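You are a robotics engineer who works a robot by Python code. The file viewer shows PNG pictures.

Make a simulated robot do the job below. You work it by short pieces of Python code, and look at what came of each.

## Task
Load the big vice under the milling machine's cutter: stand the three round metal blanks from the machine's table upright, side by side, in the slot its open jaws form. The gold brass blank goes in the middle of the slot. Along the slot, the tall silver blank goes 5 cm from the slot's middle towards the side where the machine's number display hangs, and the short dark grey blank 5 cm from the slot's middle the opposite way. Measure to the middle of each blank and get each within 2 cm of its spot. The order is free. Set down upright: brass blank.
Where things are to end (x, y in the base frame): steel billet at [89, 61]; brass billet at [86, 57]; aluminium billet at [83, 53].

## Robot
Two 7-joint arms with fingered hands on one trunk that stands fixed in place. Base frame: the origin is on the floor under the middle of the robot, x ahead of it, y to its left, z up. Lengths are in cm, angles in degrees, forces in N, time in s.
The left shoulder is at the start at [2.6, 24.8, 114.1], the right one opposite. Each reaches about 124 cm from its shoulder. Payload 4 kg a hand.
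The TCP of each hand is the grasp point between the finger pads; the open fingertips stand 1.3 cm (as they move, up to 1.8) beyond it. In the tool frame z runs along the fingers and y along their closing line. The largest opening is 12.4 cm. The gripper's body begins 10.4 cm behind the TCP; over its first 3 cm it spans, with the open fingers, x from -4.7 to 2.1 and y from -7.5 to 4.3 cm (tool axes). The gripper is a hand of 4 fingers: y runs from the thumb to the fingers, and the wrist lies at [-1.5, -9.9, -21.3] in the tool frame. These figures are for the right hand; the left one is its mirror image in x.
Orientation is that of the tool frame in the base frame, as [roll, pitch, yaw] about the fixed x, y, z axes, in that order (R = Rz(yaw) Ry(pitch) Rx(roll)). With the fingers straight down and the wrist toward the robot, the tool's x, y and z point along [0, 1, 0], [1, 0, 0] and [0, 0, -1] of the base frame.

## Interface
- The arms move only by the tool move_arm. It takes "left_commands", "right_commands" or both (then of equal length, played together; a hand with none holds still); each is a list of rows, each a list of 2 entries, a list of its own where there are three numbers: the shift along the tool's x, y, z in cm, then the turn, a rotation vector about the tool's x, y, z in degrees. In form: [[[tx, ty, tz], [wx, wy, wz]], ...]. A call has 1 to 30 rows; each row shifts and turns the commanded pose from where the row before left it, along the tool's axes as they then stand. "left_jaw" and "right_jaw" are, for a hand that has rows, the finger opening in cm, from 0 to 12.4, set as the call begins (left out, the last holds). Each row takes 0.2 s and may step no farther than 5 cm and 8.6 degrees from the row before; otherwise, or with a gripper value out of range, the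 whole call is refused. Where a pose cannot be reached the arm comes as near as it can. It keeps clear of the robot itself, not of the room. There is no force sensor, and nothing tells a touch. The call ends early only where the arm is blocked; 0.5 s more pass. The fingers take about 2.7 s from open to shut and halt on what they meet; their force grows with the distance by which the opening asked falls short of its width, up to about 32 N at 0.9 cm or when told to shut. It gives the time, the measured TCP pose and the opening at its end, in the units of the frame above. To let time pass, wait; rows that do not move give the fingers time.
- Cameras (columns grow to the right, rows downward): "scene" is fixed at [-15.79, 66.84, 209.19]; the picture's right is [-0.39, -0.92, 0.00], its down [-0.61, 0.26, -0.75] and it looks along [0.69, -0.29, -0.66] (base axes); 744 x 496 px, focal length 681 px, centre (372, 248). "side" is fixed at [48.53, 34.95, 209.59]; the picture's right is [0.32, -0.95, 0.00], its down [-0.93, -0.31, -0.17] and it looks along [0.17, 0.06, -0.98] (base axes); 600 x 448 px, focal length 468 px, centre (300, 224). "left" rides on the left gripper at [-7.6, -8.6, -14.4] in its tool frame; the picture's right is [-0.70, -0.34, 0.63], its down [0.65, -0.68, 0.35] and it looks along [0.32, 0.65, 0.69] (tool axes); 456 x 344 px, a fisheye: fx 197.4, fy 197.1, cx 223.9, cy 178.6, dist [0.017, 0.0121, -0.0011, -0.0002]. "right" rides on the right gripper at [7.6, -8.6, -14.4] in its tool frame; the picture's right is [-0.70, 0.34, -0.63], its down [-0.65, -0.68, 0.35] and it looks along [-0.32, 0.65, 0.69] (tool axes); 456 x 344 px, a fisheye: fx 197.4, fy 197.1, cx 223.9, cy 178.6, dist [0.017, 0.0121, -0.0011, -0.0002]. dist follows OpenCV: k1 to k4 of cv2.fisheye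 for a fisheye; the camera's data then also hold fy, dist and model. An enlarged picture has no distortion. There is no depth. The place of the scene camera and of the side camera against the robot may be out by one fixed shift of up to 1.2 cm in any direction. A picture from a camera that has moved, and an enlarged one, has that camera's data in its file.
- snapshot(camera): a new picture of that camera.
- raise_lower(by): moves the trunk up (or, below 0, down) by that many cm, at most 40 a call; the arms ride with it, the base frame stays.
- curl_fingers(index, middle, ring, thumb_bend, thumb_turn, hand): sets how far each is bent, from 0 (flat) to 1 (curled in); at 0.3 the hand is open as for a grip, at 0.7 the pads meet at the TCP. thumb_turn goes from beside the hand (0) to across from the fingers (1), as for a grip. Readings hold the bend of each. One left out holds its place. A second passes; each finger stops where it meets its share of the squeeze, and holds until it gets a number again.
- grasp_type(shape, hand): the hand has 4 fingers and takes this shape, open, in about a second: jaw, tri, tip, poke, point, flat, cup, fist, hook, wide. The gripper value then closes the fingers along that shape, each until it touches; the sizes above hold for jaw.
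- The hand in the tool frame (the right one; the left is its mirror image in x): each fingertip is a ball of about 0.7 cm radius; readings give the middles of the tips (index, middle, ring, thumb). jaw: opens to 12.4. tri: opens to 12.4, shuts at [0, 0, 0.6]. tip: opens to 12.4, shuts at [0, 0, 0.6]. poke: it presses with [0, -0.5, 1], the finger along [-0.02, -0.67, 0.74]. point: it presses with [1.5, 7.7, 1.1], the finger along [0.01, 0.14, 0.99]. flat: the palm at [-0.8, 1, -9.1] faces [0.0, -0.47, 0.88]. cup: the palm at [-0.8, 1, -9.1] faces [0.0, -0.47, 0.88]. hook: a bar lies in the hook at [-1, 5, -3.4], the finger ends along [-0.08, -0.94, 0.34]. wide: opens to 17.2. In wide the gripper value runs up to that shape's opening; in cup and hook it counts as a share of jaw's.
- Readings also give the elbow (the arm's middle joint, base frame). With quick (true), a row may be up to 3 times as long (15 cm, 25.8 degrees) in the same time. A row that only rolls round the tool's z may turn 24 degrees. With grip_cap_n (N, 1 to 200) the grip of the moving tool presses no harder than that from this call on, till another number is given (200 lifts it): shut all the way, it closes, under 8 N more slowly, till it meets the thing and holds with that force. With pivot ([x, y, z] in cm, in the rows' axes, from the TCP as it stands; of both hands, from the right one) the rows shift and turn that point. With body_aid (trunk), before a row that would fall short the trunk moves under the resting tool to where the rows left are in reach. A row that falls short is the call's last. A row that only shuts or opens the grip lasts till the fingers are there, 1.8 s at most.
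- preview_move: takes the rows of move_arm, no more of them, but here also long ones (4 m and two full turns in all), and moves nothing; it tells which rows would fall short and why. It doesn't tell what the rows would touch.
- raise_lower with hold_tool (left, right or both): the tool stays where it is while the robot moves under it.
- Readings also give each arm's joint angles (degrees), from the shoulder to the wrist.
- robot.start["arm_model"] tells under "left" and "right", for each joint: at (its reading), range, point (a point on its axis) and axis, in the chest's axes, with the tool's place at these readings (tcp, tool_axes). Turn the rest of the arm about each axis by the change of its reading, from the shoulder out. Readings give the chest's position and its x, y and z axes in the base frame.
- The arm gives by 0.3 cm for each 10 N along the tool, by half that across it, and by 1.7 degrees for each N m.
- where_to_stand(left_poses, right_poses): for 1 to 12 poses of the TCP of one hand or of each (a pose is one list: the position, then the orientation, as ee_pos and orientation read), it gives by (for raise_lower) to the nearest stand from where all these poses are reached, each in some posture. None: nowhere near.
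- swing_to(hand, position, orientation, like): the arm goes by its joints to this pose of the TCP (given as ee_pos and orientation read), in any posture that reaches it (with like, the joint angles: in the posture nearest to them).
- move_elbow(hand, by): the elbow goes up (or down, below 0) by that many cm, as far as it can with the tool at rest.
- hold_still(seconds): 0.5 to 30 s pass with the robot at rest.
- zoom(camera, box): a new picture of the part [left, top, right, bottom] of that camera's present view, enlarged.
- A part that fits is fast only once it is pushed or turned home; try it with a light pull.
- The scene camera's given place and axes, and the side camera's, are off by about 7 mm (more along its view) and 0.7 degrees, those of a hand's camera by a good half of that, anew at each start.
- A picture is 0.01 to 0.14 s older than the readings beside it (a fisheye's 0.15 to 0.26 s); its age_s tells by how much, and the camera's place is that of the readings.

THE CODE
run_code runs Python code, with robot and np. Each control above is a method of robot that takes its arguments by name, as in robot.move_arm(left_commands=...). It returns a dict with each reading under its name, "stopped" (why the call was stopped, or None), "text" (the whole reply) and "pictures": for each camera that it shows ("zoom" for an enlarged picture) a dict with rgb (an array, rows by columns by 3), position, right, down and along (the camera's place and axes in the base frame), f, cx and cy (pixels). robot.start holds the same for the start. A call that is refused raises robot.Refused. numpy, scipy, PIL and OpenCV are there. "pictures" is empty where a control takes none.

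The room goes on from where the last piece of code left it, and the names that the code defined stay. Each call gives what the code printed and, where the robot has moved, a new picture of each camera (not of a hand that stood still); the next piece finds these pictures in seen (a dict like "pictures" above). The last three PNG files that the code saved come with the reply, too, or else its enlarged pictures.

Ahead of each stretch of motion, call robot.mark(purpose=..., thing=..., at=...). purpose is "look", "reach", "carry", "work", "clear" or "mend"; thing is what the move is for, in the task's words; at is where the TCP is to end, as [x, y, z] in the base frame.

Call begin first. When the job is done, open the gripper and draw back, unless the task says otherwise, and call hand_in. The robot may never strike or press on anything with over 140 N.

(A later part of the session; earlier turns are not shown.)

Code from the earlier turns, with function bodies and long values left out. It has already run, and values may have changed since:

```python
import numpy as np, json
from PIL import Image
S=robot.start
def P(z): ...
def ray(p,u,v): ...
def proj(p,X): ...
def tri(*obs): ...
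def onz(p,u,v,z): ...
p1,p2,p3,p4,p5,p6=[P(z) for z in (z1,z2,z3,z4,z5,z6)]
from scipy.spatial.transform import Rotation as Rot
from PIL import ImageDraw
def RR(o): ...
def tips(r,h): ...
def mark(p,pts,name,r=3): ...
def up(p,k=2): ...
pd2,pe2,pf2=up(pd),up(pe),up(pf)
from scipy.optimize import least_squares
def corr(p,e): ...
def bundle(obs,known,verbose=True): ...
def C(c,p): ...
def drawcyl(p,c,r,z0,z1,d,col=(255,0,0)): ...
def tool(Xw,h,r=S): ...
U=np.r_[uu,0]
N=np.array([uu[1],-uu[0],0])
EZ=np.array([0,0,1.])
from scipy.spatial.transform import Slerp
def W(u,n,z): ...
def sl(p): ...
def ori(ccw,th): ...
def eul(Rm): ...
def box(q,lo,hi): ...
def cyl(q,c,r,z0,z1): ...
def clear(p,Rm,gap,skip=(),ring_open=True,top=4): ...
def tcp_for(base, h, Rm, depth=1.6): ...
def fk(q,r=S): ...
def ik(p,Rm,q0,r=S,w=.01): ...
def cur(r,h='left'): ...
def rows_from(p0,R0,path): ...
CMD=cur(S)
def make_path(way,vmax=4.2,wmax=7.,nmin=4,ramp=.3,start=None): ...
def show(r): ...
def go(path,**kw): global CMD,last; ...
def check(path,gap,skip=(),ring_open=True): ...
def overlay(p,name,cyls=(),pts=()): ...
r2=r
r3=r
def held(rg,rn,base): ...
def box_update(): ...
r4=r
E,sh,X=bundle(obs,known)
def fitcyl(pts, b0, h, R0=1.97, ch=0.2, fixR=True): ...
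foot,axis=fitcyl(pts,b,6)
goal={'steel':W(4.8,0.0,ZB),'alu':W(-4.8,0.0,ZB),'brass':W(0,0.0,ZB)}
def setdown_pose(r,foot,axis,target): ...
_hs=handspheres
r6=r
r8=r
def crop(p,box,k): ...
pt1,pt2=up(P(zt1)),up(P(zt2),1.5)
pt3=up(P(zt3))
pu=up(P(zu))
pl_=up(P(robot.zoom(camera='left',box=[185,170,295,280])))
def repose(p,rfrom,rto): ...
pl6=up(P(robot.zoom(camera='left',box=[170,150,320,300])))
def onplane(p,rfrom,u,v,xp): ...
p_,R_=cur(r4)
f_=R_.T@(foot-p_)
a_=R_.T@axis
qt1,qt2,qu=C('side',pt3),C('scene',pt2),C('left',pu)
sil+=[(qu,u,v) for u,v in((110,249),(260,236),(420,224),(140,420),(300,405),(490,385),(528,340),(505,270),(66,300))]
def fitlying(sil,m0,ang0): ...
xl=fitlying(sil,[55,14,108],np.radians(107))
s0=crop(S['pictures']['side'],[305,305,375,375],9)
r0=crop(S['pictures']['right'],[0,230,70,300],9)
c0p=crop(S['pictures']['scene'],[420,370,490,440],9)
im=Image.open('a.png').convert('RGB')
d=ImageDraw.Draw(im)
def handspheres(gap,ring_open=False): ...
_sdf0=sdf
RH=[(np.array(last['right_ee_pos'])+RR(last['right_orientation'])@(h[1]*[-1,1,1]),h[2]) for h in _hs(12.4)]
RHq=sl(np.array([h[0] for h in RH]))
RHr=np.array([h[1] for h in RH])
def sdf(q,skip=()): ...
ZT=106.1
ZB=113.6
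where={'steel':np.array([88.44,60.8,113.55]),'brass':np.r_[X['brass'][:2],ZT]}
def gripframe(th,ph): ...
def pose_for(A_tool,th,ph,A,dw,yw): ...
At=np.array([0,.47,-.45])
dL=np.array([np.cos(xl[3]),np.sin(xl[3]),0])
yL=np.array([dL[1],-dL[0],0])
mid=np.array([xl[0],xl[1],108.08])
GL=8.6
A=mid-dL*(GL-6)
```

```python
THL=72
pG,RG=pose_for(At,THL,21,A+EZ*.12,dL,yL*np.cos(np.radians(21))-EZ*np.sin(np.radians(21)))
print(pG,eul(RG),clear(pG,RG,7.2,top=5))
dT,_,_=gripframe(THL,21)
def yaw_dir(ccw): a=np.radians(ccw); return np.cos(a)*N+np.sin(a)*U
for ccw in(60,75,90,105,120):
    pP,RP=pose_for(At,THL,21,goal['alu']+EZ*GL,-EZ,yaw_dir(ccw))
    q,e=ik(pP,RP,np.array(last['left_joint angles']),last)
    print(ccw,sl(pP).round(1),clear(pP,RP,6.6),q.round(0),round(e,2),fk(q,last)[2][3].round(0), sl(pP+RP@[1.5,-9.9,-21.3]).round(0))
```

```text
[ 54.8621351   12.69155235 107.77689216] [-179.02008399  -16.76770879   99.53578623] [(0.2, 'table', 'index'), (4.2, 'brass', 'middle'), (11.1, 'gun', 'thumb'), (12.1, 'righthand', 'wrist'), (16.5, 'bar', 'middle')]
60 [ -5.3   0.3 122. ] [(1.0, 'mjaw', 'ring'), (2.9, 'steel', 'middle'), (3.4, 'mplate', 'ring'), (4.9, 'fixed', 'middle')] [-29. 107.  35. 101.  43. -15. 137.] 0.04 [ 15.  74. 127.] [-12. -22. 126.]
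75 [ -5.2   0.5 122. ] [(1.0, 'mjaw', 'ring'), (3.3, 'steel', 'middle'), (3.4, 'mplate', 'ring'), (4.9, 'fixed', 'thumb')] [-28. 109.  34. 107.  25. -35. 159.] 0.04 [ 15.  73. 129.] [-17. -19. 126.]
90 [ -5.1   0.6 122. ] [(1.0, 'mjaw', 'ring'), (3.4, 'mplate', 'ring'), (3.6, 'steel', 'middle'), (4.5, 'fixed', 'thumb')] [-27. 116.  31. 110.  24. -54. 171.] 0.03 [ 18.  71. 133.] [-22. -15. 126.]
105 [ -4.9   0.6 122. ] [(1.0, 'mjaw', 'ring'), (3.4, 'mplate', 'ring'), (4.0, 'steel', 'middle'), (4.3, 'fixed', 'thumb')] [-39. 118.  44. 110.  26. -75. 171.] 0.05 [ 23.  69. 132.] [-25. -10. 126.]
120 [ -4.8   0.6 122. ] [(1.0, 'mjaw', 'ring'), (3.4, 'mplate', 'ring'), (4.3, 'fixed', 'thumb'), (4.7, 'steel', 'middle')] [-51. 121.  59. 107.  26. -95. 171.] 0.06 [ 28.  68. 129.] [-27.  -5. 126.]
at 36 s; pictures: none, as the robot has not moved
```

```python
THL=70; GL=8.8; A=mid-dL*(GL-6); dT,_,_=gripframe(THL,21)
pG,RG=pose_for(At,THL,21,A+EZ*.12,dL,yL*np.cos(np.radians(20.5))-EZ*np.sin(np.radians(20.5)))
def checkblank(path,foot_t,ax_t,h,skip):
    res={}
    for i,(p,Rm) in enumerate(path):
        a=Rm@ax_t; f=p+Rm@foot_t; e1=np.cross(a,[.3,.5,.1]);e1/=np.linalg.norm(e1);e2=np.cross(a,e1)
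        Q=sl(np.array([f+a*s+1.95*(np.cos(t)*e1+np.sin(t)*e2) for s in np.linspace(0,h,7) for t in np.linspace(0,6.28,12)]))
        for k,d in sdf(Q,skip).items():
            if k not in res or d.min()<res[k][0]: res[k]=(round(float(d.min()),1),k,i)
    print('blank',sorted(res.values())[:6])
def ikpath(path,r):
    q=np.array(r['left_joint angles'])
    for i,(p,Rm) in enumerate(path):
        q,e=ik(p,Rm,q,r,w=.002)
        if i%3==0 or i==len(path)-1: print(i,q.round(0),round(e,2))
bias=np.array([-.1,-.05,.27])
preG=pG-bias+EZ*4.5
Rmid=Slerp([0,1],Rot.from_matrix([CMD[1],RG]))(.55).as_matrix()
pathG=make_path([(np.array([55.5,15.5,121.]),Rmid),(preG+EZ*3,RG),(preG,RG)],vmax=3,wmax=7.5,ramp=.25)
check(pathG,7.5); ikpath(pathG,last)
def tilted(beta,ccw,Apos):
    # blank raised by beta from level; closing line at ccw
    y=yaw_dir(ccw); dh=np.array([-y[1],y[0],0]); b=np.radians(beta); ro=np.radians(20.5*(1-beta/90))
    d=dh*np.cos(b)-EZ*np.sin(b); wv=np.cross(d,y); wv*=-np.sign(wv[2]) if abs(wv[2])>1e-6 else 0
    return pose_for(At,THL,21,Apos,d,y*np.cos(ro)+wv*np.sin(ro))
lift=(pG+EZ*2.5,RG)
way=[tilted(25,52,A+np.array([0,1,9.5])),tilted(60,56,W(-47,-4,124.5)),tilted(88,62,W(-30,-2,127.3)),tilted(90,66,W(-14,0,127.3)),tilted(90,66,W(-4.9,0,127.0)),tilted(90,66,W(-4.8,0,ZB+GL+1.5))]
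pathC=make_path(way,vmax=3.4,wmax=6.5,ramp=.2,start=lift)
check(pathC,4); checkblank(pathC,At+dT*GL,-dT,12,())
q_=dict(last); q_['left_joint angles']=ik(*lift,np.array(last['left_joint angles']),last)[0]; ikpath(pathC,q_)
print(robot.preview_move(left_commands=rows_from(*CMD,pathG[2::3]+[(preG,RG),(pG,RG),lift]+pathC[1::2]))['text'])
```

```text
13 rows [(2.4, 'brass', 'middle', 3), (4.4, 'table', 'index', 12), (5.8, 'righthand', 'wrist', 8), (7.2, 'gun', 'wrist', 0), (10.7, 'bar', 'middle', 0)]
0 [ -2. 124.  23. 137.  70. -41. 129.] 0.0
3 [ -4. 136.  28. 134.  85. -44. 114.] 0.0
6 [ -9. 146.  38. 129.  96. -55.  98.] 0.0
9 [-30. 146.  59. 127.  91. -81.  89.] 0.0
12 [-40. 146.  66. 127.  86. -91.  88.] 0.0
29 rows [(2.7, 'table', 'index', 0), (2.8, 'mjaw', 'ring', 28), (3.9, 'brass', 'middle', 5), (4.8, 'steel', 'middle', 28), (5.2, 'mplate', 'ring', 28)]
blank [(1.5, 'bed', 28), (1.6, 'fixed', 28), (1.6, 'mplate', 28), (2.7, 'mjaw', 28), (2.7, 'table', 0), (4.8, 'gun', 4)]
0 [-42. 146.  66. 128.  85. -91.  90.] 0.0
3 [-41. 142.  68. 130.  83. -88.  92.] 0.0
6 [-39. 131.  71. 134.  78. -81.  99.] 0.0
9 [-39. 120.  74. 138.  72. -75. 107.] 0.0
12 [-40. 109.  75. 139.  64. -68. 116.] 0.0
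15 [-44. 102.  74. 135.  52. -58. 127.] 0.0
18 [-48. 100.  73. 127.  44. -50. 134.] 0.0
21 [-50. 101.  72. 117.  44. -43. 132.] 0.0
24 [-52. 103.  70. 105.  48. -34. 125.] 0.0
27 [-54. 102.  69. 103.  46. -30. 126.] 0.0
28 [-54. 102.  69. 103.  46. -30. 126.] 0.0
every row is in reach
left fingertips at the last pose, as now bent (base frame): [[83.7, 52.2, 124.9], [82.8, 52.6, 123.2], [76.4, 56.5, 124.0], [83.1, 52.2, 124.1]]
at 38 s; pictures: scene, side
```

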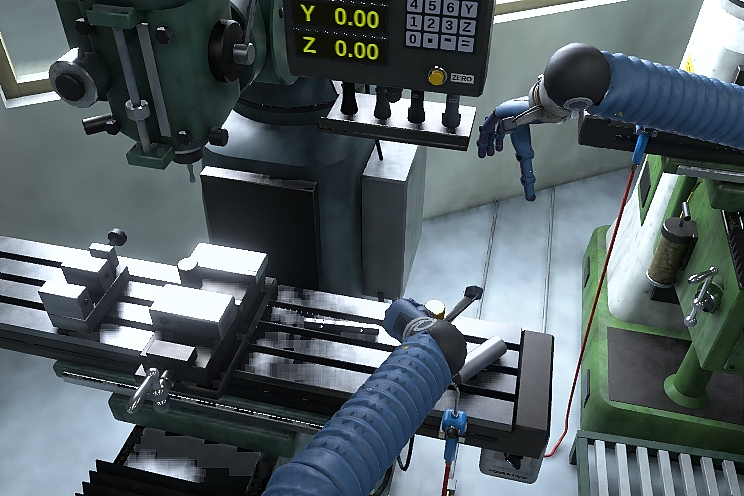

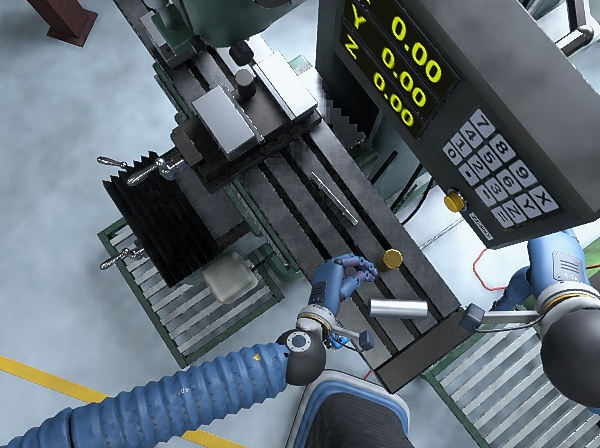

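```python
robot.mark(purpose='mend',thing='tall silver blank',at=[float(v) for v in pG])
r=go(pathG,left_jaw=7.2); r9=r
def drawaxis(p,f,a,h,d,R=1.94,col=(255,0,0)):
    e1=np.cross(a,[.3,.5,.1]);e1/=np.linalg.norm(e1);e2=np.cross(a,e1)
    for s in(0,h/2,h):
        d.line([tuple(proj(p,f+a*s+R*(np.cos(t)*e1+np.sin(t)*e2))) for t in np.linspace(0,2*np.pi,40)],fill=col)
def overlay2(p,name,cyls,pts=()):
    im=Image.fromarray(p['rgb']).convert('RGB');d=ImageDraw.Draw(im)
    for f,a,h in cyls: drawaxis(p,f,a,h,d)
    for Xp in pts:
        u,v=proj(p,Xp); d.ellipse([u-3,v-3,u+3,v+3],outline=(0,255,0))
    im.save(name)
pA=up(P(robot.zoom(camera='left',box=[150,130,350,330]))); pB=up(P(robot.zoom(camera='side',box=[350,250,470,350]))); pC=up(P(robot.zoom(camera='scene',box=[410,280,550,400])),1.5)
cy=[(mid+6*dL,-dL,12),(where['brass'],EZ,10)]
overlay2(C('left',pA),'a.png',cy,tips(r,'left')); overlay2(C('side',pB),'b.png',cy,tips(r,'left')); overlay2(C('scene',pC),'c.png',cy,tips(r,'left'))
```

```text
stopped None t 41.0
  left_ee_pos [54.87, 12.24, 112.16]
  left_orientation [-179.2, -18.7, 99.0]
  left_finger_gap 7.12
  left_bend [0.47, 0.47, 0.95, 0.47, 1.0]
  left_fingertips [[-0.85, 4.3, 0.51], [0.87, 4.33, 0.54], [2.38, -1.01, -6.74], [0.03, -4.42, 0.53]]
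  left_joint angles [-38.9, 146.8, 65.7, 127.4, 87.4, -90.4, 89.1]
  left_elbow [34.75, 50.8, 146.07]
  right_ee_pos [62.64, 9.37, 143.67]
  chest position [-0.78, 0.22, 114.22]
  err [-0.15 -0.33  0.15] [-0.    0.1   0.12] slot frame [-54.34   1.66 112.16]
at 41 s; pictures: scene, left, side, a.png, b.png, c.png
```

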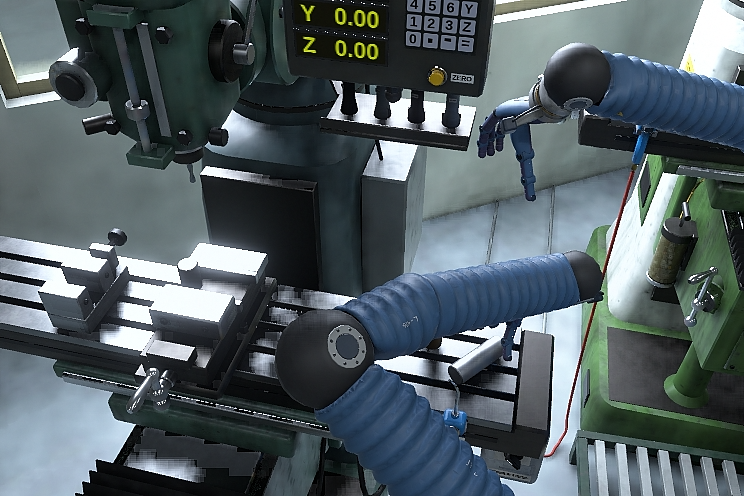

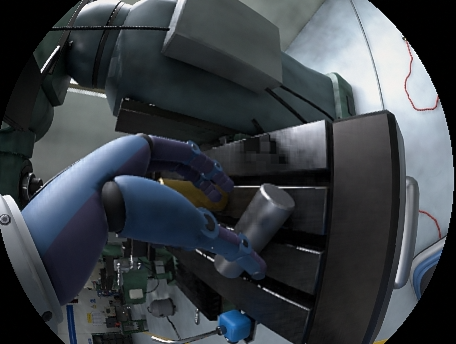

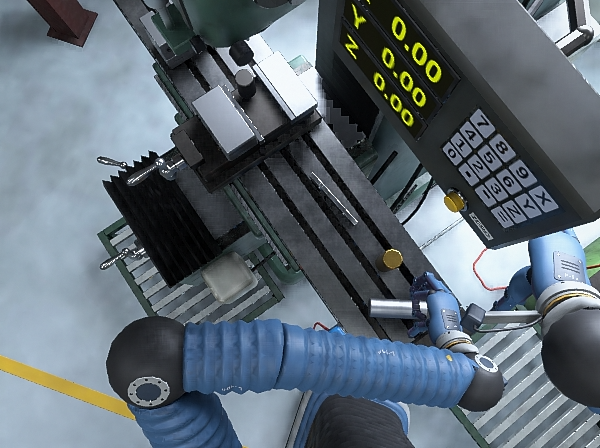

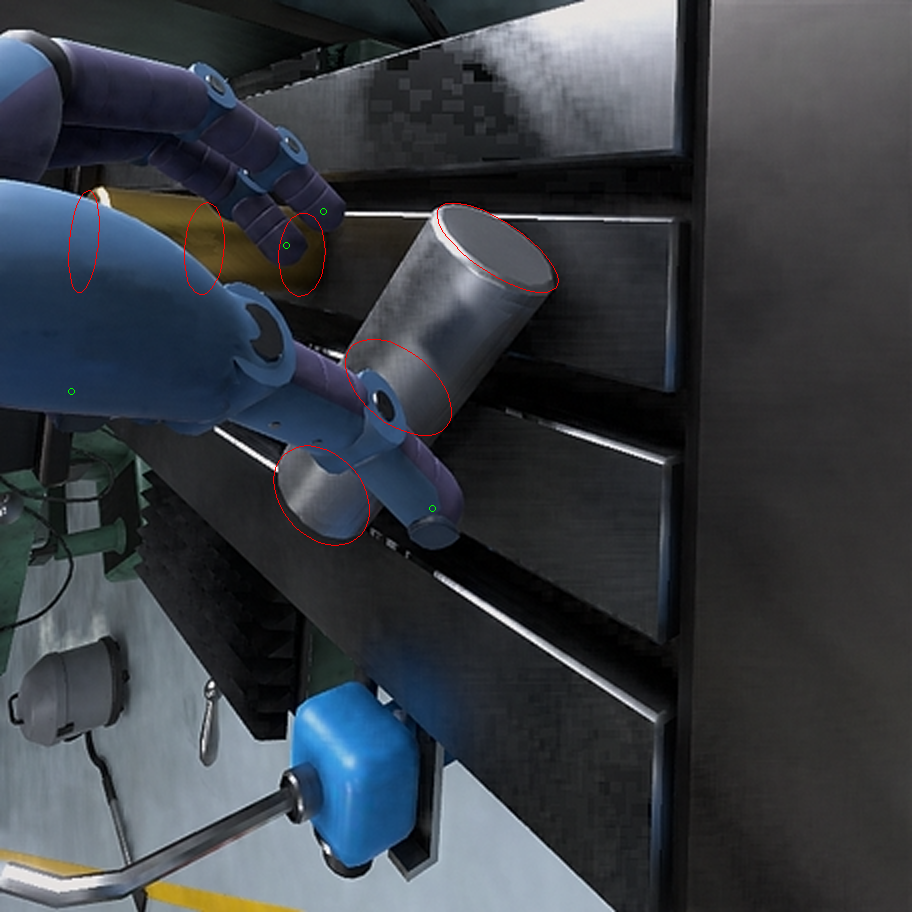

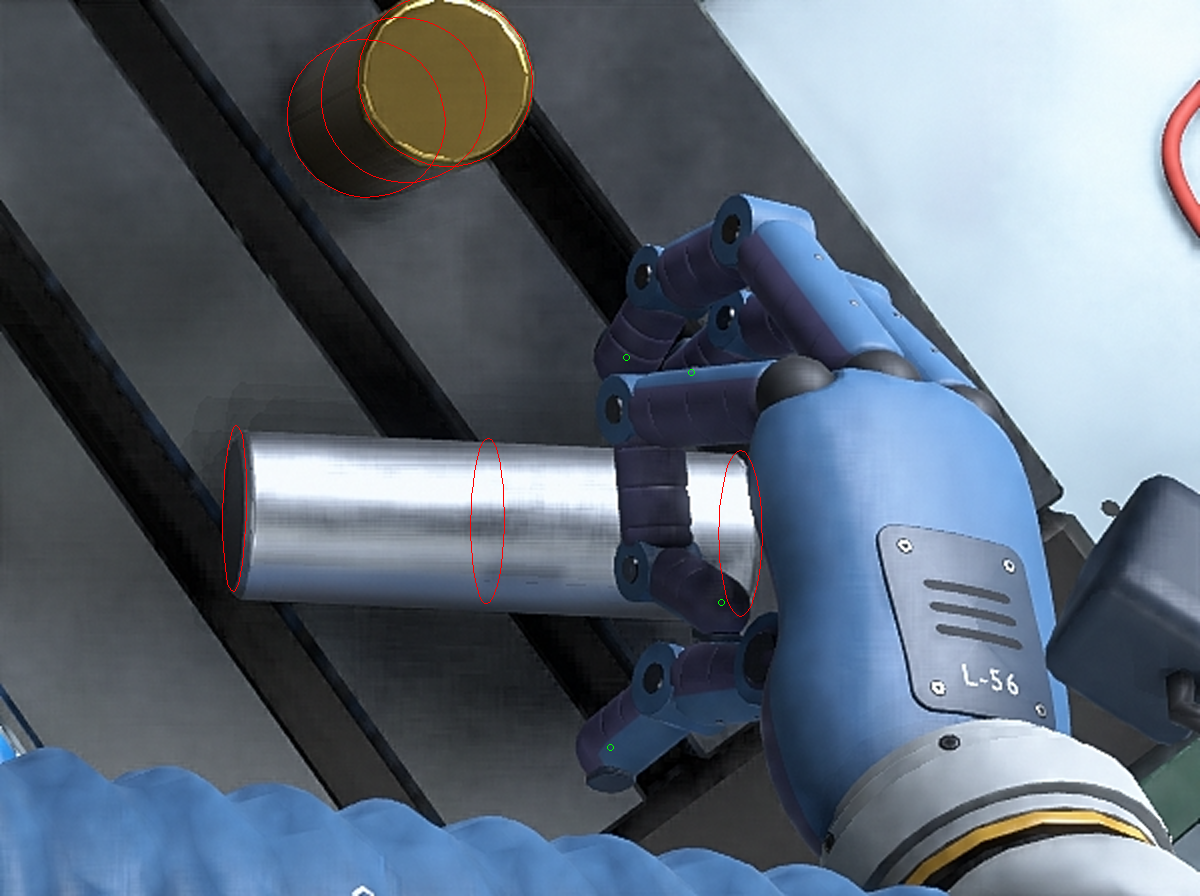

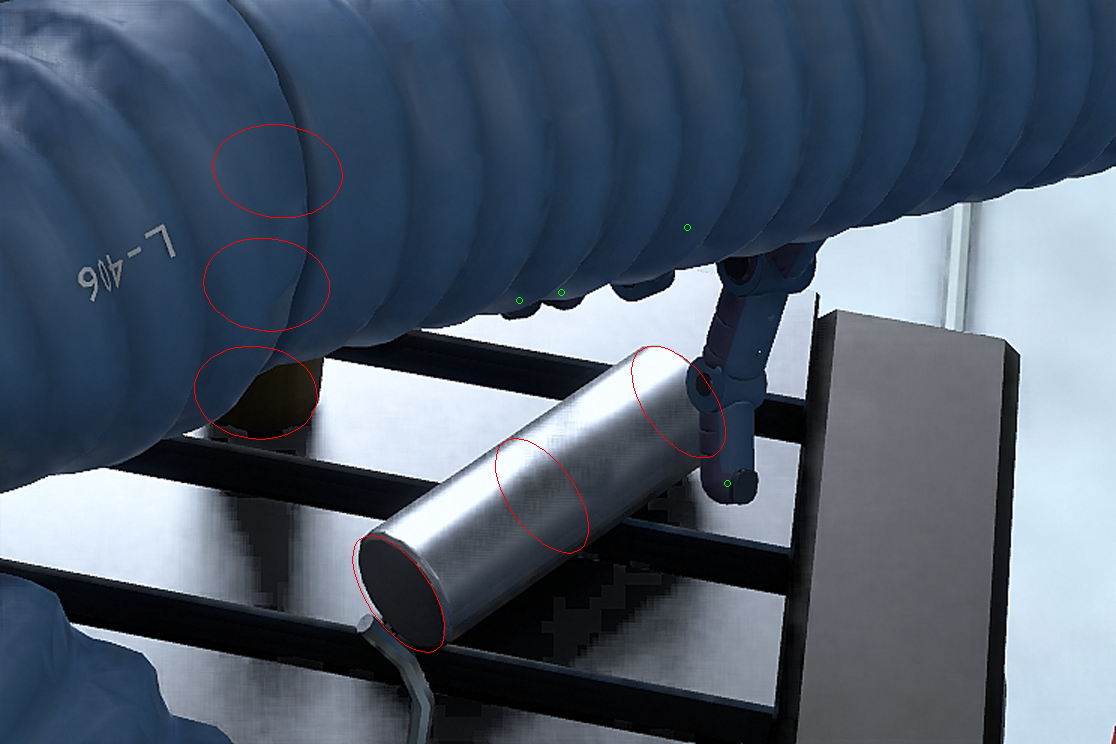

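```python
tgt=pG-(cur(r9)[0]-CMD[0])+np.array([-.05,0,0])
path=make_path([(tgt,RG)],vmax=1.5,ramp=.35)
print(pG,robot.preview_move(left_commands=rows_from(*CMD,path))['text'])
robot.mark(purpose='mend',thing='tall silver blank',at=[float(v) for v in pG])
r=go(path); r10=r
pA0=up(P(robot.zoom(camera='left',box=[160,140,320,300])))
overlay2(C('left',pA0),'a.png',cy,tips(r,'left'))
print(tips(r,'left').round(2))
assert not r['stopped'] and np.linalg.norm(cur(r)[0]-pG)<.4
r=go([CMD],left_jaw=0.0); r11=r
print(tips(r,'left').round(2))
pA=up(P(robot.zoom(camera='left',box=[160,140,320,300]))); pB=up(P(robot.zoom(camera='side',box=[355,265,455,345])))
overlay2(C('left',pA),'b.png',cy,tips(r,'left')); overlay2(C('side',pB),'c.png',cy,tips(r,'left'))
```

```text
[ 54.91825835  12.51981253 107.77916149] every row is in reach
left fingertips at the last pose, as now bent (base frame): [[59.3, 12.8, 107.1], [59.0, 14.5, 107.7], [54.0, 12.8, 115.0], [50.6, 12.3, 107.5]]
stopped None t 42.5
  left_ee_pos [54.86, 12.97, 108.06]
  left_orientation [-179.2, -18.6, 99.1]
  left_finger_gap 7.12
  left_bend [0.47, 0.47, 0.95, 0.47, 1.0]
  left_fingertips [[-0.85, 4.3, 0.51], [0.87, 4.33, 0.54], [2.38, -1.01, -6.74], [0.03, -4.42, 0.53]]
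  left_joint angles [-42.0, 146.7, 64.1, 129.6, 83.4, -89.6, 92.3]
  left_elbow [36.48, 50.5, 144.41]
  right_ee_pos [62.65, 9.41, 143.86]
  chest position [-0.82, 0.23, 114.25]
  err [-0.16  0.12  0.43] [-0.1   0.08  0.22] slot frame [-53.75   1.22 108.06]
[[ 59.2   13.03 107.25]
 [ 58.97  14.66 107.77]
 [ 53.94  12.93 115.22]
 [ 50.46  12.45 107.63]]
Traceback (most recent call last):
  File "code34", line 10, in <module>
    assert not r['stopped'] and np.linalg.norm(cur(r)[0]-pG)<.4
           ^^^^^^^^^^^^^^^^^^^^^^^^^^^^^^^^^^^^^^^^^^^^^^^^^^^^
AssertionError
at 42 s; pictures: scene, left, side, a.png
```

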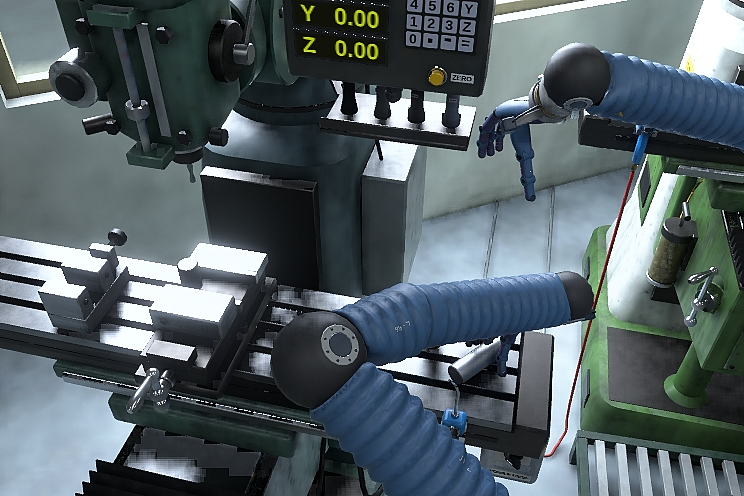

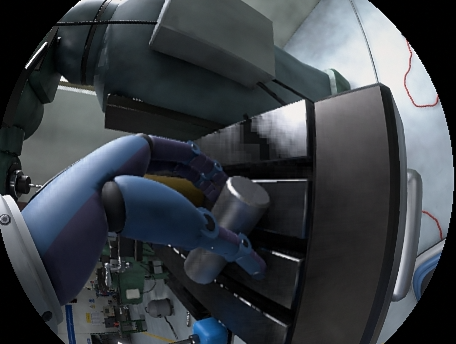

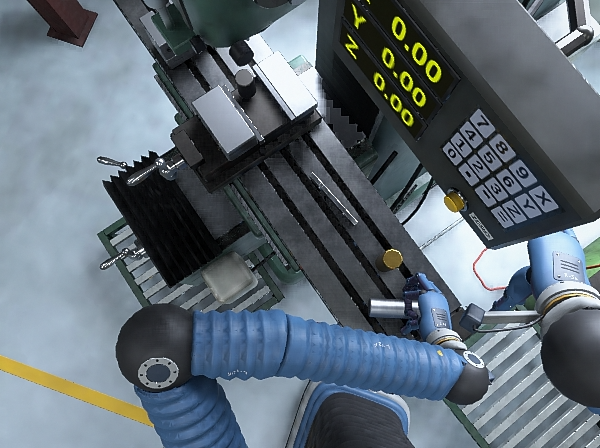

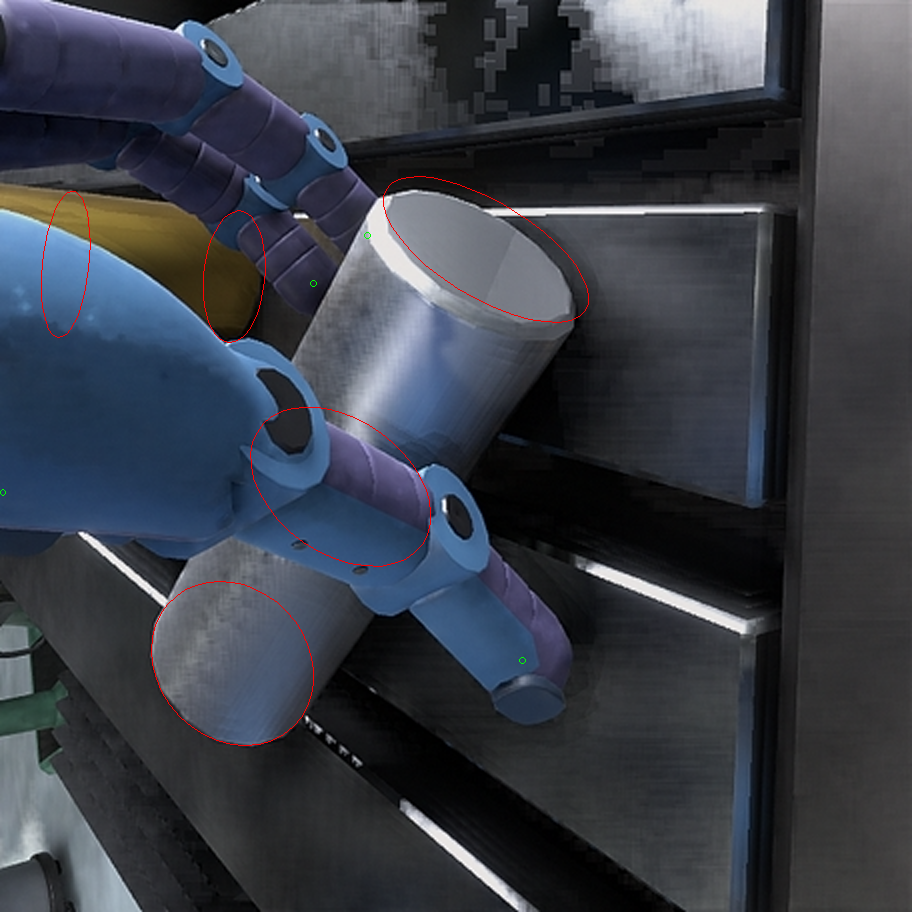

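```python
t=(CMD[0]-EZ*.25,RG)
r=go([t]*7,left_jaw=0.0); r11=r
print(tips(r,'left').round(2))
pA=up(P(robot.zoom(camera='left',box=[160,140,320,300]))); pB=up(P(robot.zoom(camera='side',box=[355,265,455,345]))); pC=up(P(robot.zoom(camera='scene',box=[440,310,540,390])),1.5)
overlay2(C('left',pA),'a.png',cy,tips(r,'left')); overlay2(C('side',pB),'b.png',cy,tips(r,'left')); overlay2(C('scene',pC),'c.png',cy,tips(r,'left'))
```

```text
stopped None t 44.3
  left_ee_pos [54.88, 12.76, 107.79]
  left_orientation [-179.2, -18.6, 99.0]
  left_finger_gap 4.05
  left_bend [0.55, 0.55, 0.99, 0.57, 1.0]
  left_fingertips [[-0.79, 2.86, 0.46], [0.9, 2.89, 0.57], [2.38, -1.0, -7.3], [0.08, -2.06, 0.95]]
  left_joint angles [-42.4, 146.7, 64.5, 129.5, 83.1, -89.9, 92.3]
  left_elbow [36.65, 50.71, 143.87]
  right_ee_pos [62.67, 9.42, 143.85]
  chest position [-0.93, 0.06, 114.04]
  err [-0.14 -0.09  0.41] [-0.1   0.08  0.12] slot frame [-53.91   1.36 107.79]
[[ 57.79  12.62 107.06]
 [ 57.56  14.25 107.5 ]
 [ 54.01  12.54 115.48]
 [ 52.77  12.8  106.94]]
at 44 s; pictures: scene, left, side, a.png, b.png, c.png
```

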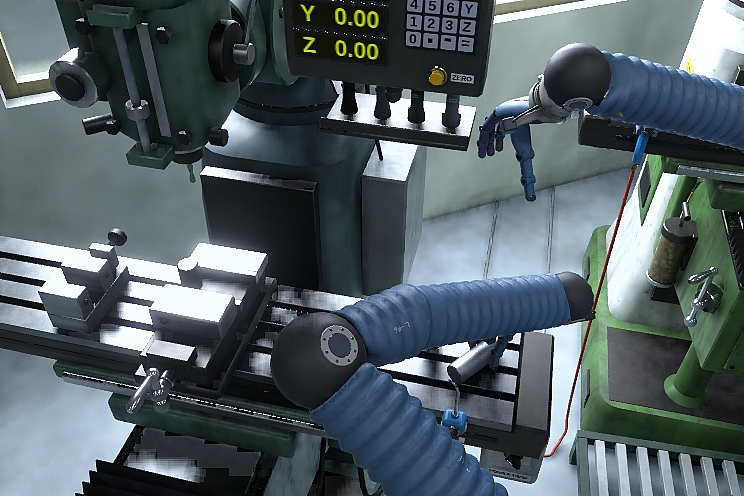

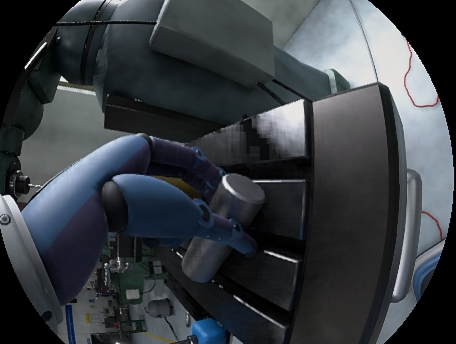

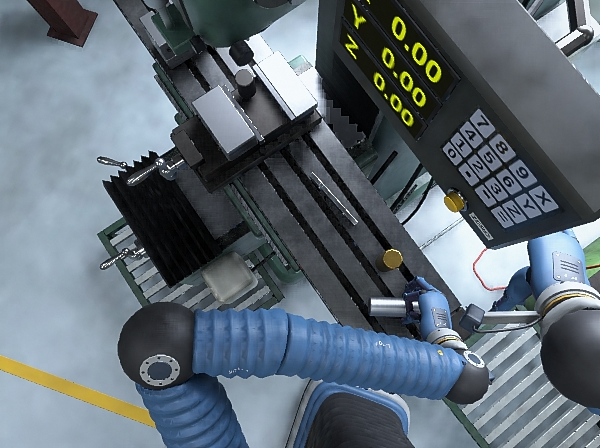

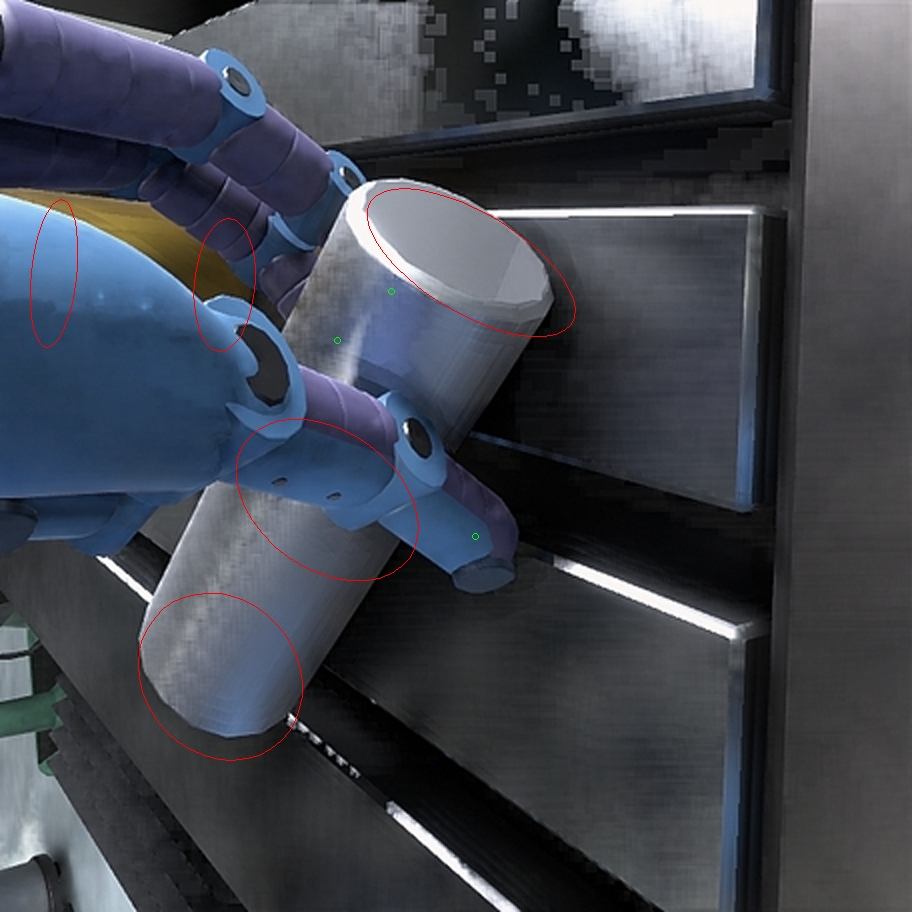

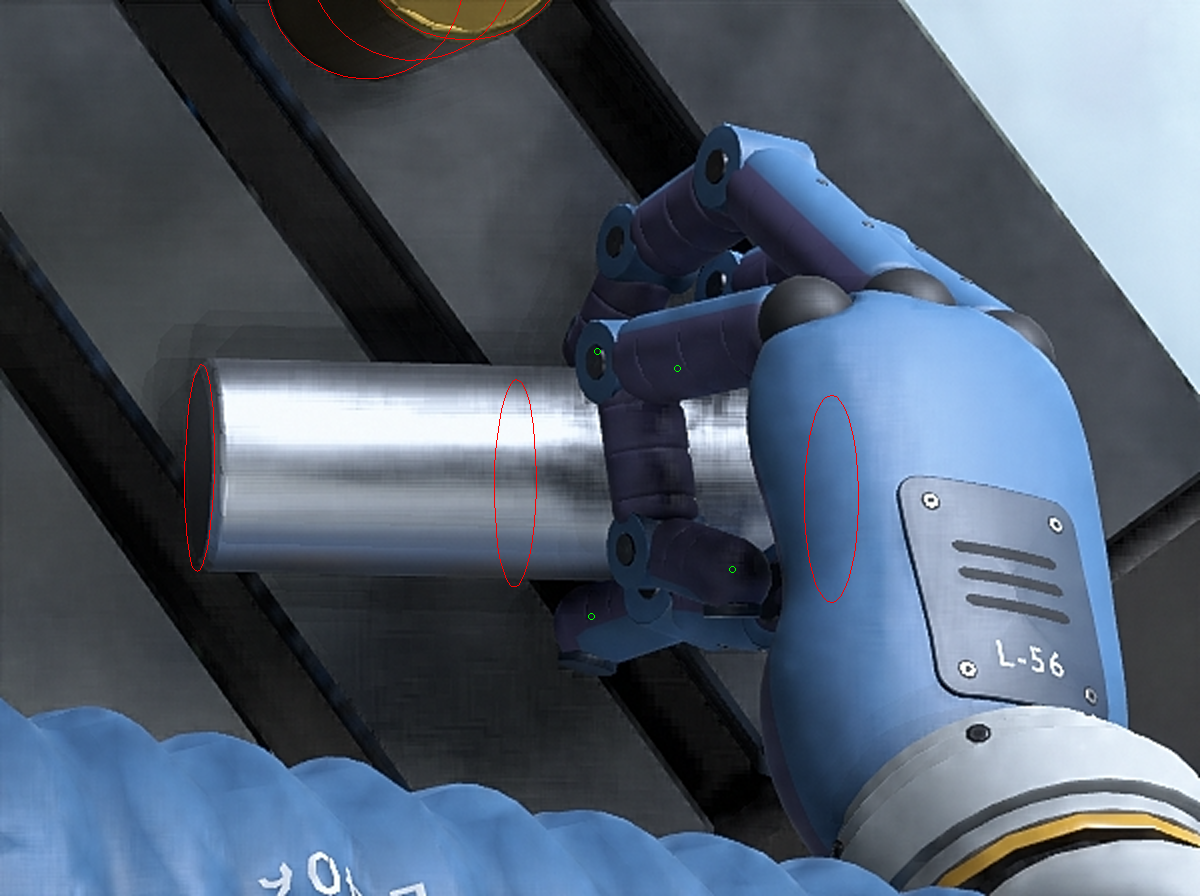

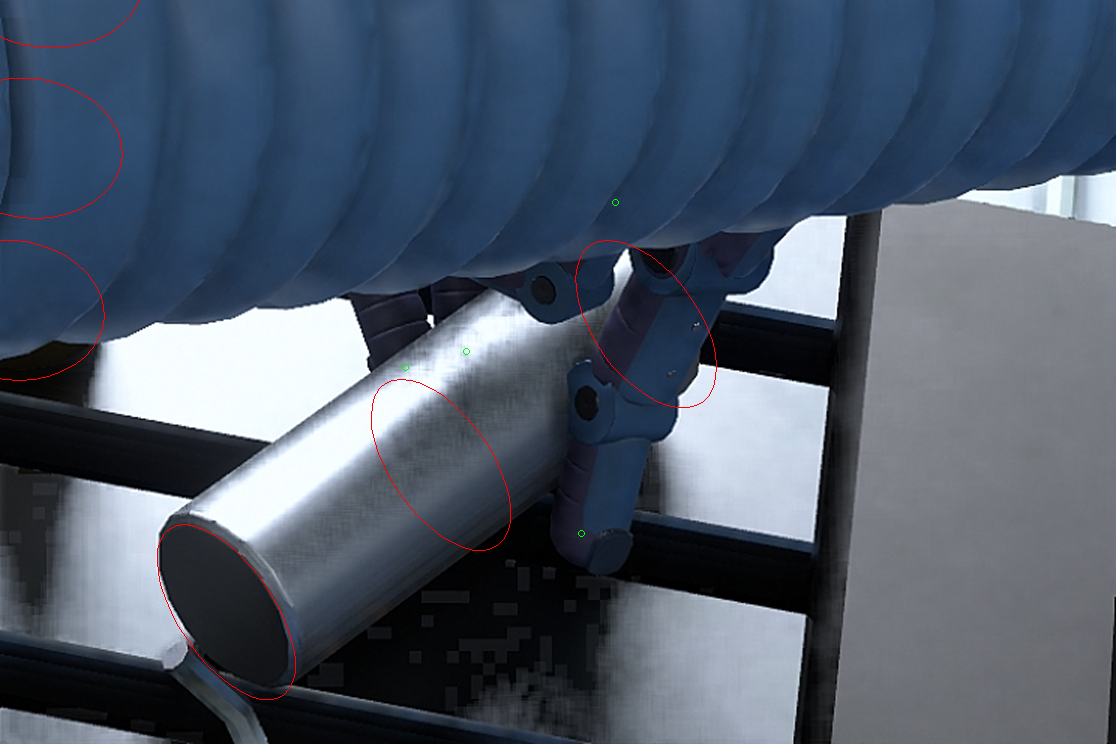

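```python
robot.mark(purpose='mend',thing='tall silver blank',at=[float(v) for v in W(-5.2,.4,122.2)])
r=go(make_path([(CMD[0]+EZ*2.2,RG)],vmax=1.0,ramp=.35)); r12=r
fL=held(r11,r12,mid+6*dL+np.array([.2,0,0]))
pA=up(P(robot.zoom(camera='left',box=[160,140,320,300]))); pB=up(P(robot.zoom(camera='side',box=[355,265,455,345]))); pC=up(P(robot.zoom(camera='scene',box=[440,310,540,390])),1.5)
cy=[(fL,-dL,12)]
overlay2(C('left',pA),'a.png',cy,tips(r,'left')); overlay2(C('side',pB),'b.png',cy,tips(r,'left')); overlay2(C('scene',pC),'c.png',cy,tips(r,'left'))
```

```text
stopped None t 45.6
  left_ee_pos [55.1, 12.77, 109.82]
  left_orientation [-179.2, -18.5, 99.1]
  left_finger_gap 3.77
  left_bend [0.55, 0.55, 1.0, 0.58, 1.0]
  left_fingertips [[-0.97, 2.98, 0.56], [0.9, 2.89, 0.57], [2.38, -0.69, -7.95], [0.03, -2.17, 0.83]]
  left_joint angles [-40.7, 146.3, 65.2, 128.7, 85.2, -90.1, 90.7]
  left_elbow [35.69, 50.88, 144.86]
  right_ee_pos [62.69, 9.42, 143.71]
  chest position [-0.89, 0.07, 114.03]
  err [ 0.08 -0.08  0.24] [-0.2   0.07  0.22] slot frame [-53.77   1.53 109.82]
at 46 s; pictures: scene, left, side, a.png, b.png, c.png
```

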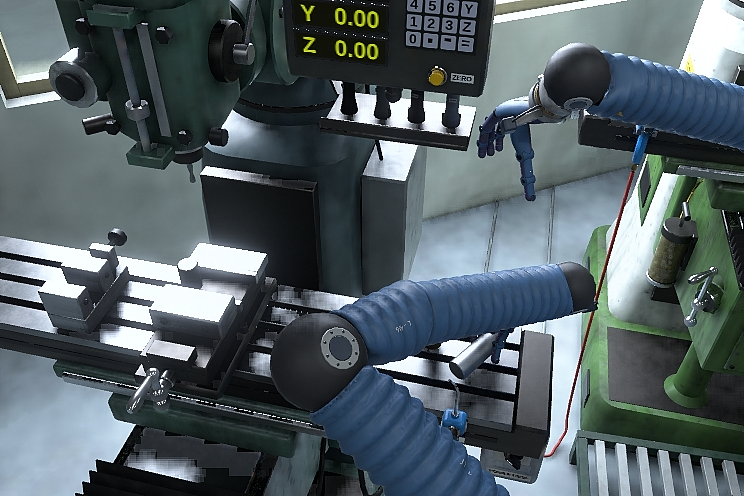

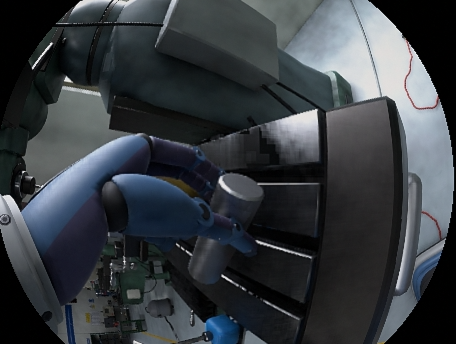

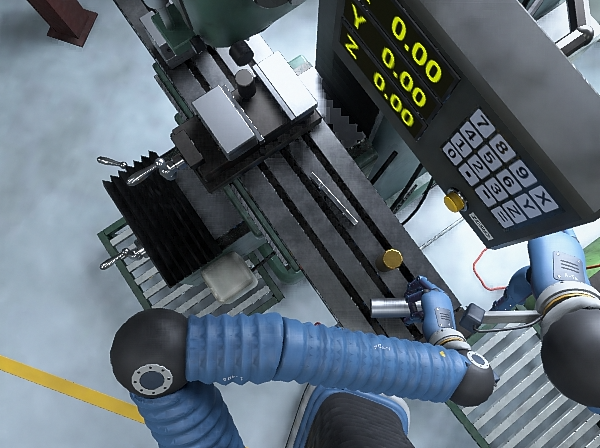

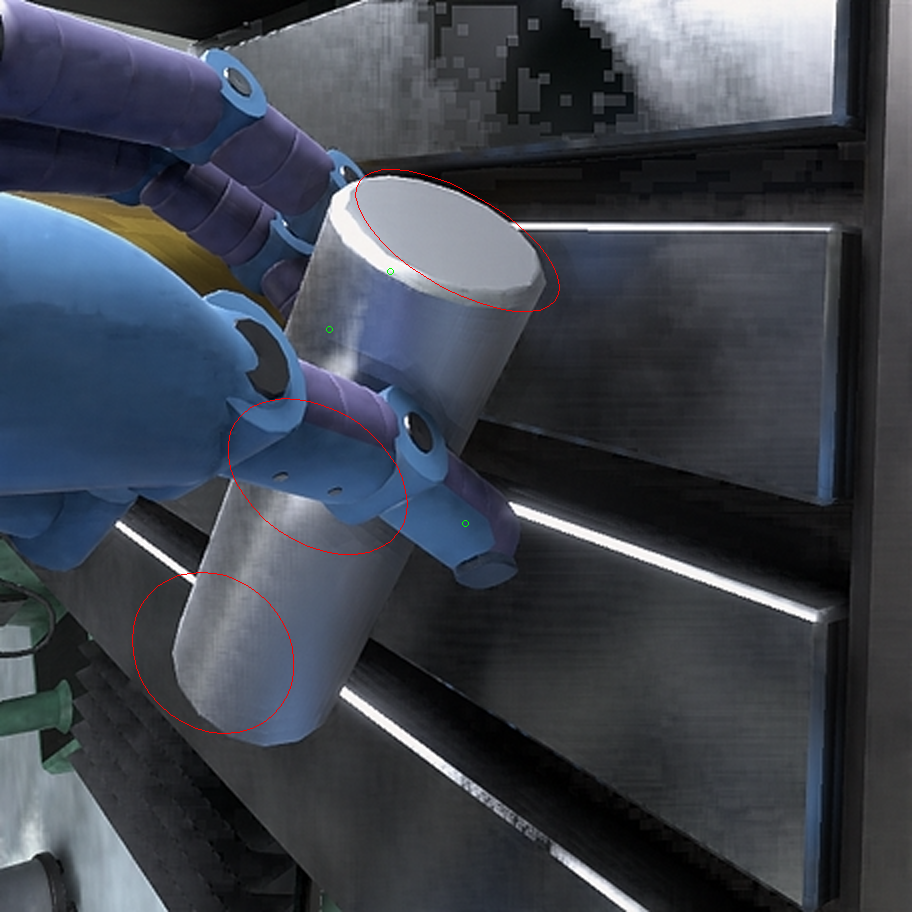

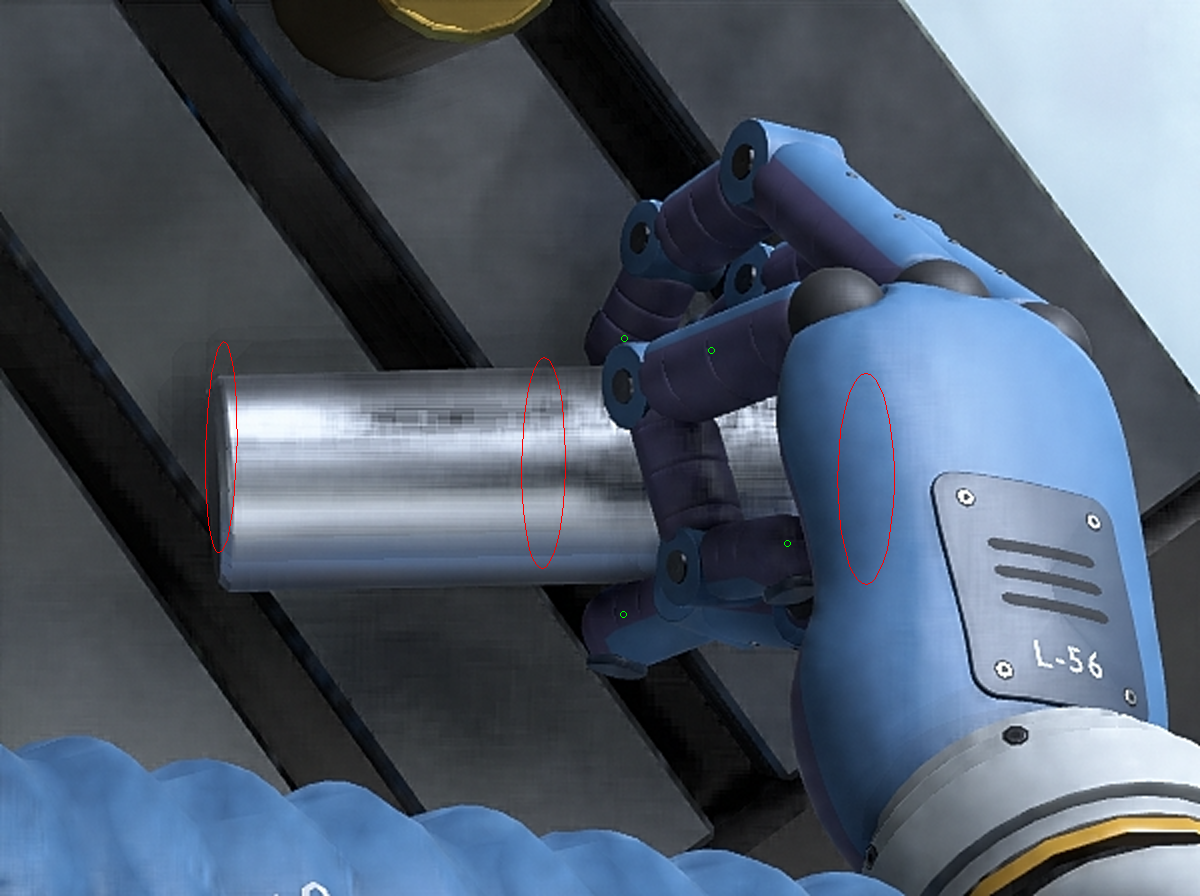

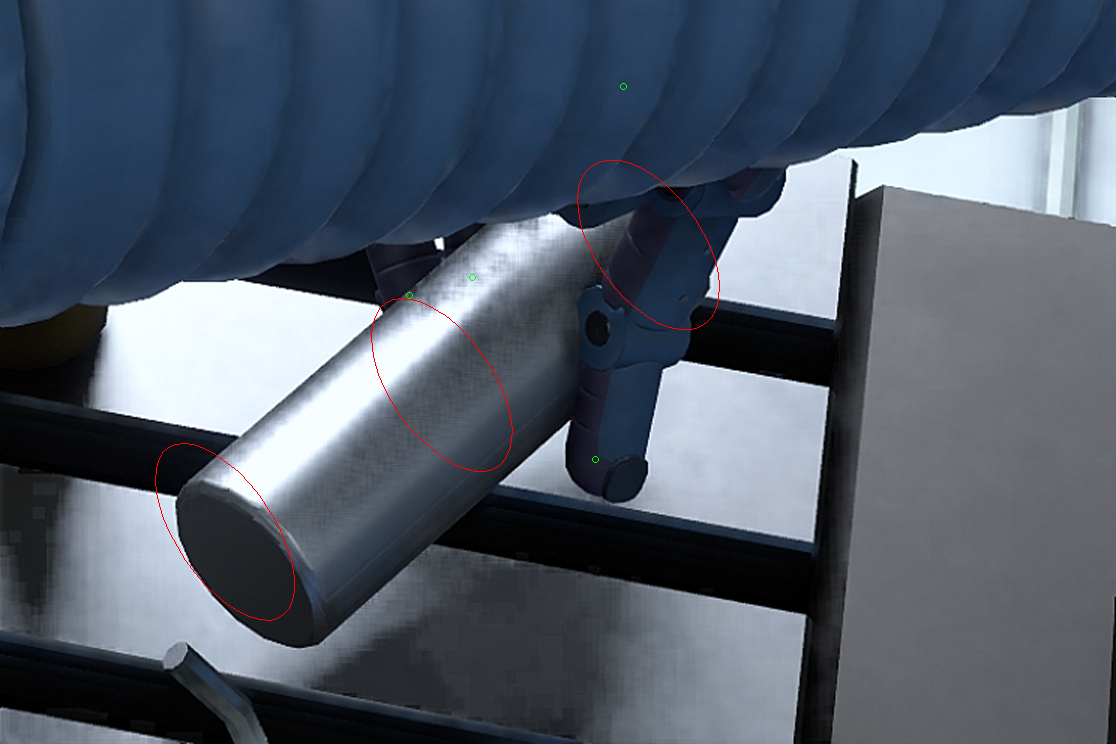

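```python
def fitgen(pts,f0,a0,h,R0=1.94,ch=.2):
    rays=[(ray(p,u,v),k) for p,u,v,k in pts]
    e1=np.cross(a0,[.3,.5,.1]);e1/=np.linalg.norm(e1);e2=np.cross(a0,e1)
    def unpack(x): a=a0+x[3]*e1+x[4]*e2; a/=np.linalg.norm(a); return x[:3]-a*h/2,a
    def f(x):
        b,a=unpack(x); res=[]
        for (o,d),k in rays:
            if k=='r':
                t=((b+a*h-o)@a)/(d@a); res.append(np.linalg.norm(o+t*d-b-a*h)-(R0-ch))
            else:
                t0=(b+a*h/2-o)@d; Q=o+np.outer(np.linspace(t0-9,t0+9,1201),d)-b; zz=Q@a; rr=np.linalg.norm(Q-np.outer(zz,a),axis=1)
                dz=np.abs(zz-h/2)-h/2; res.append(np.max([rr-R0,dz,(rr-R0+dz+ch)/2**.5],0).min())
        return np.r_[np.array(res)/.05,(x[:3]-f0-a0*h/2)/1.0,x[3:]/.3]
    s=least_squares(f,np.r_[f0+a0*h/2,0,0],jac='3-point'); b,a=unpack(s.x)
    print('foot',b.round(2),sl(b).round(2),'axis',a.round(3),'tilt u,n',np.degrees(np.arcsin([a@U,a@N])).round(1),'res',(s.fun[:len(rays)]*.05).round(2))
    return b,a
qA,qB,qC=C('left',pA),C('side',pB),C('scene',pC)
pts=[(qA,u,v,'s') for u,v in((328,215),(290,318),(225,505),(180,625),(175,665),(215,726),(262,745),(310,733),(360,652),(405,565),(480,415),(538,305),(543,275),(500,213),(440,183),(385,177),(345,192))]
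pts+=[(qB,u,v,'s') for u,v in((250,376),(400,371),(580,367),(260,591),(420,587),(600,581),(205,480))]
pts+=[(qC,u,v,'s') for u,v in((205,466),(330,358),(470,237),(340,629),(450,530),(560,432),(300,646),(240,628),(190,567),(177,510))]
fA,aA=fitgen(pts,fL,-dL,12)
p_,R_=cur(r12); fAt=R_.T@(fA-p_); aAt=R_.T@aA; print('in tool',fAt.round(2),aAt.round(3),'planned',(At+dT*GL).round(2),(-dT).round(3))
def pose_blank(ft,at,footw,aw,yw):
    yt=np.array([0,np.cos(.366),np.sin(.366)]); yt=yt-at*(yt@at); yt/=np.linalg.norm(yt)
    yw=yw-aw*(yw@aw); yw/=np.linalg.norm(yw)
    Rm=np.array([aw,yw,np.cross(aw,yw)]).T@np.array([at,yt,np.cross(at,yt)])
    return footw-Rm@ft,Rm
def upr(ft,at,u,n,z,ccw): return pose_blank(ft,at,W(u,n,z),EZ,yaw_dir(ccw))
way=[tilted(25,52,A+np.array([0,1,9.5])),tilted(58,56,W(-47,-4,124.5)),upr(fAt,aAt,-30,-2,118.3,62),upr(fAt,aAt,-14,0,118.3,66),upr(fAt,aAt,-4.9,0,118,66),upr(fAt,aAt,-4.8,0,ZB+1.3,66)]
pathC=make_path(way,vmax=3.4,wmax=6.5,ramp=.2)
check(pathC,4); checkblank(pathC,fAt,aAt,12,()); print(clear(*upr(fAt,aAt,-4.8,0,ZB,66),6.6))
print(robot.preview_move(left_commands=rows_from(*CMD,pathC))['text'])
```

```text
foot [ 52.78  20.71 109.34] [-48.74  -5.03 109.34] axis [ 0.348 -0.934  0.074] tilt u,n [-33.2  56.5] res [ 0.02  0.02 -0.05 -0.04 -0.06 -0.06 -0.01  0.01  0.02  0.04  0.03  0.06
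 -0.03  0.02  0.02 -0.03 -0.07 -0.02 -0.   -0.02  0.11  0.11  0.08  0.08
  0.15  0.17  0.2   0.03  0.   -0.01 -0.11  0.01  0.    0.02]
in tool [ 7.63 -0.99  3.07] [-0.904  0.191 -0.383] planned [ 8.27 -0.61  2.36] [-0.94   0.123 -0.319]
28 rows [(2.0, 'table', 'index', 0), (2.7, 'mjaw', 'ring', 27), (3.7, 'brass', 'middle', 4), (4.8, 'steel', 'middle', 27), (5.2, 'mplate', 'ring', 26)]
blank [(1.1, 'table', 0), (1.3, 'bed', 27), (1.6, 'fixed', 27), (1.6, 'mplate', 27), (2.7, 'mjaw', 27), (4.9, 'gun', 5)]
[(1.4, 'mjaw', 'ring'), (3.5, 'steel', 'middle'), (3.9, 'mplate', 'ring'), (5.0, 'fixed', 'thumb')]
every row is in reach
left fingertips at the last pose, as now bent (base frame): [[84.9, 54.1, 124.6], [84.5, 54.8, 123.0], [75.6, 57.3, 124.2], [81.6, 50.5, 122.7]]
at 46 s; pictures: scene, side
```

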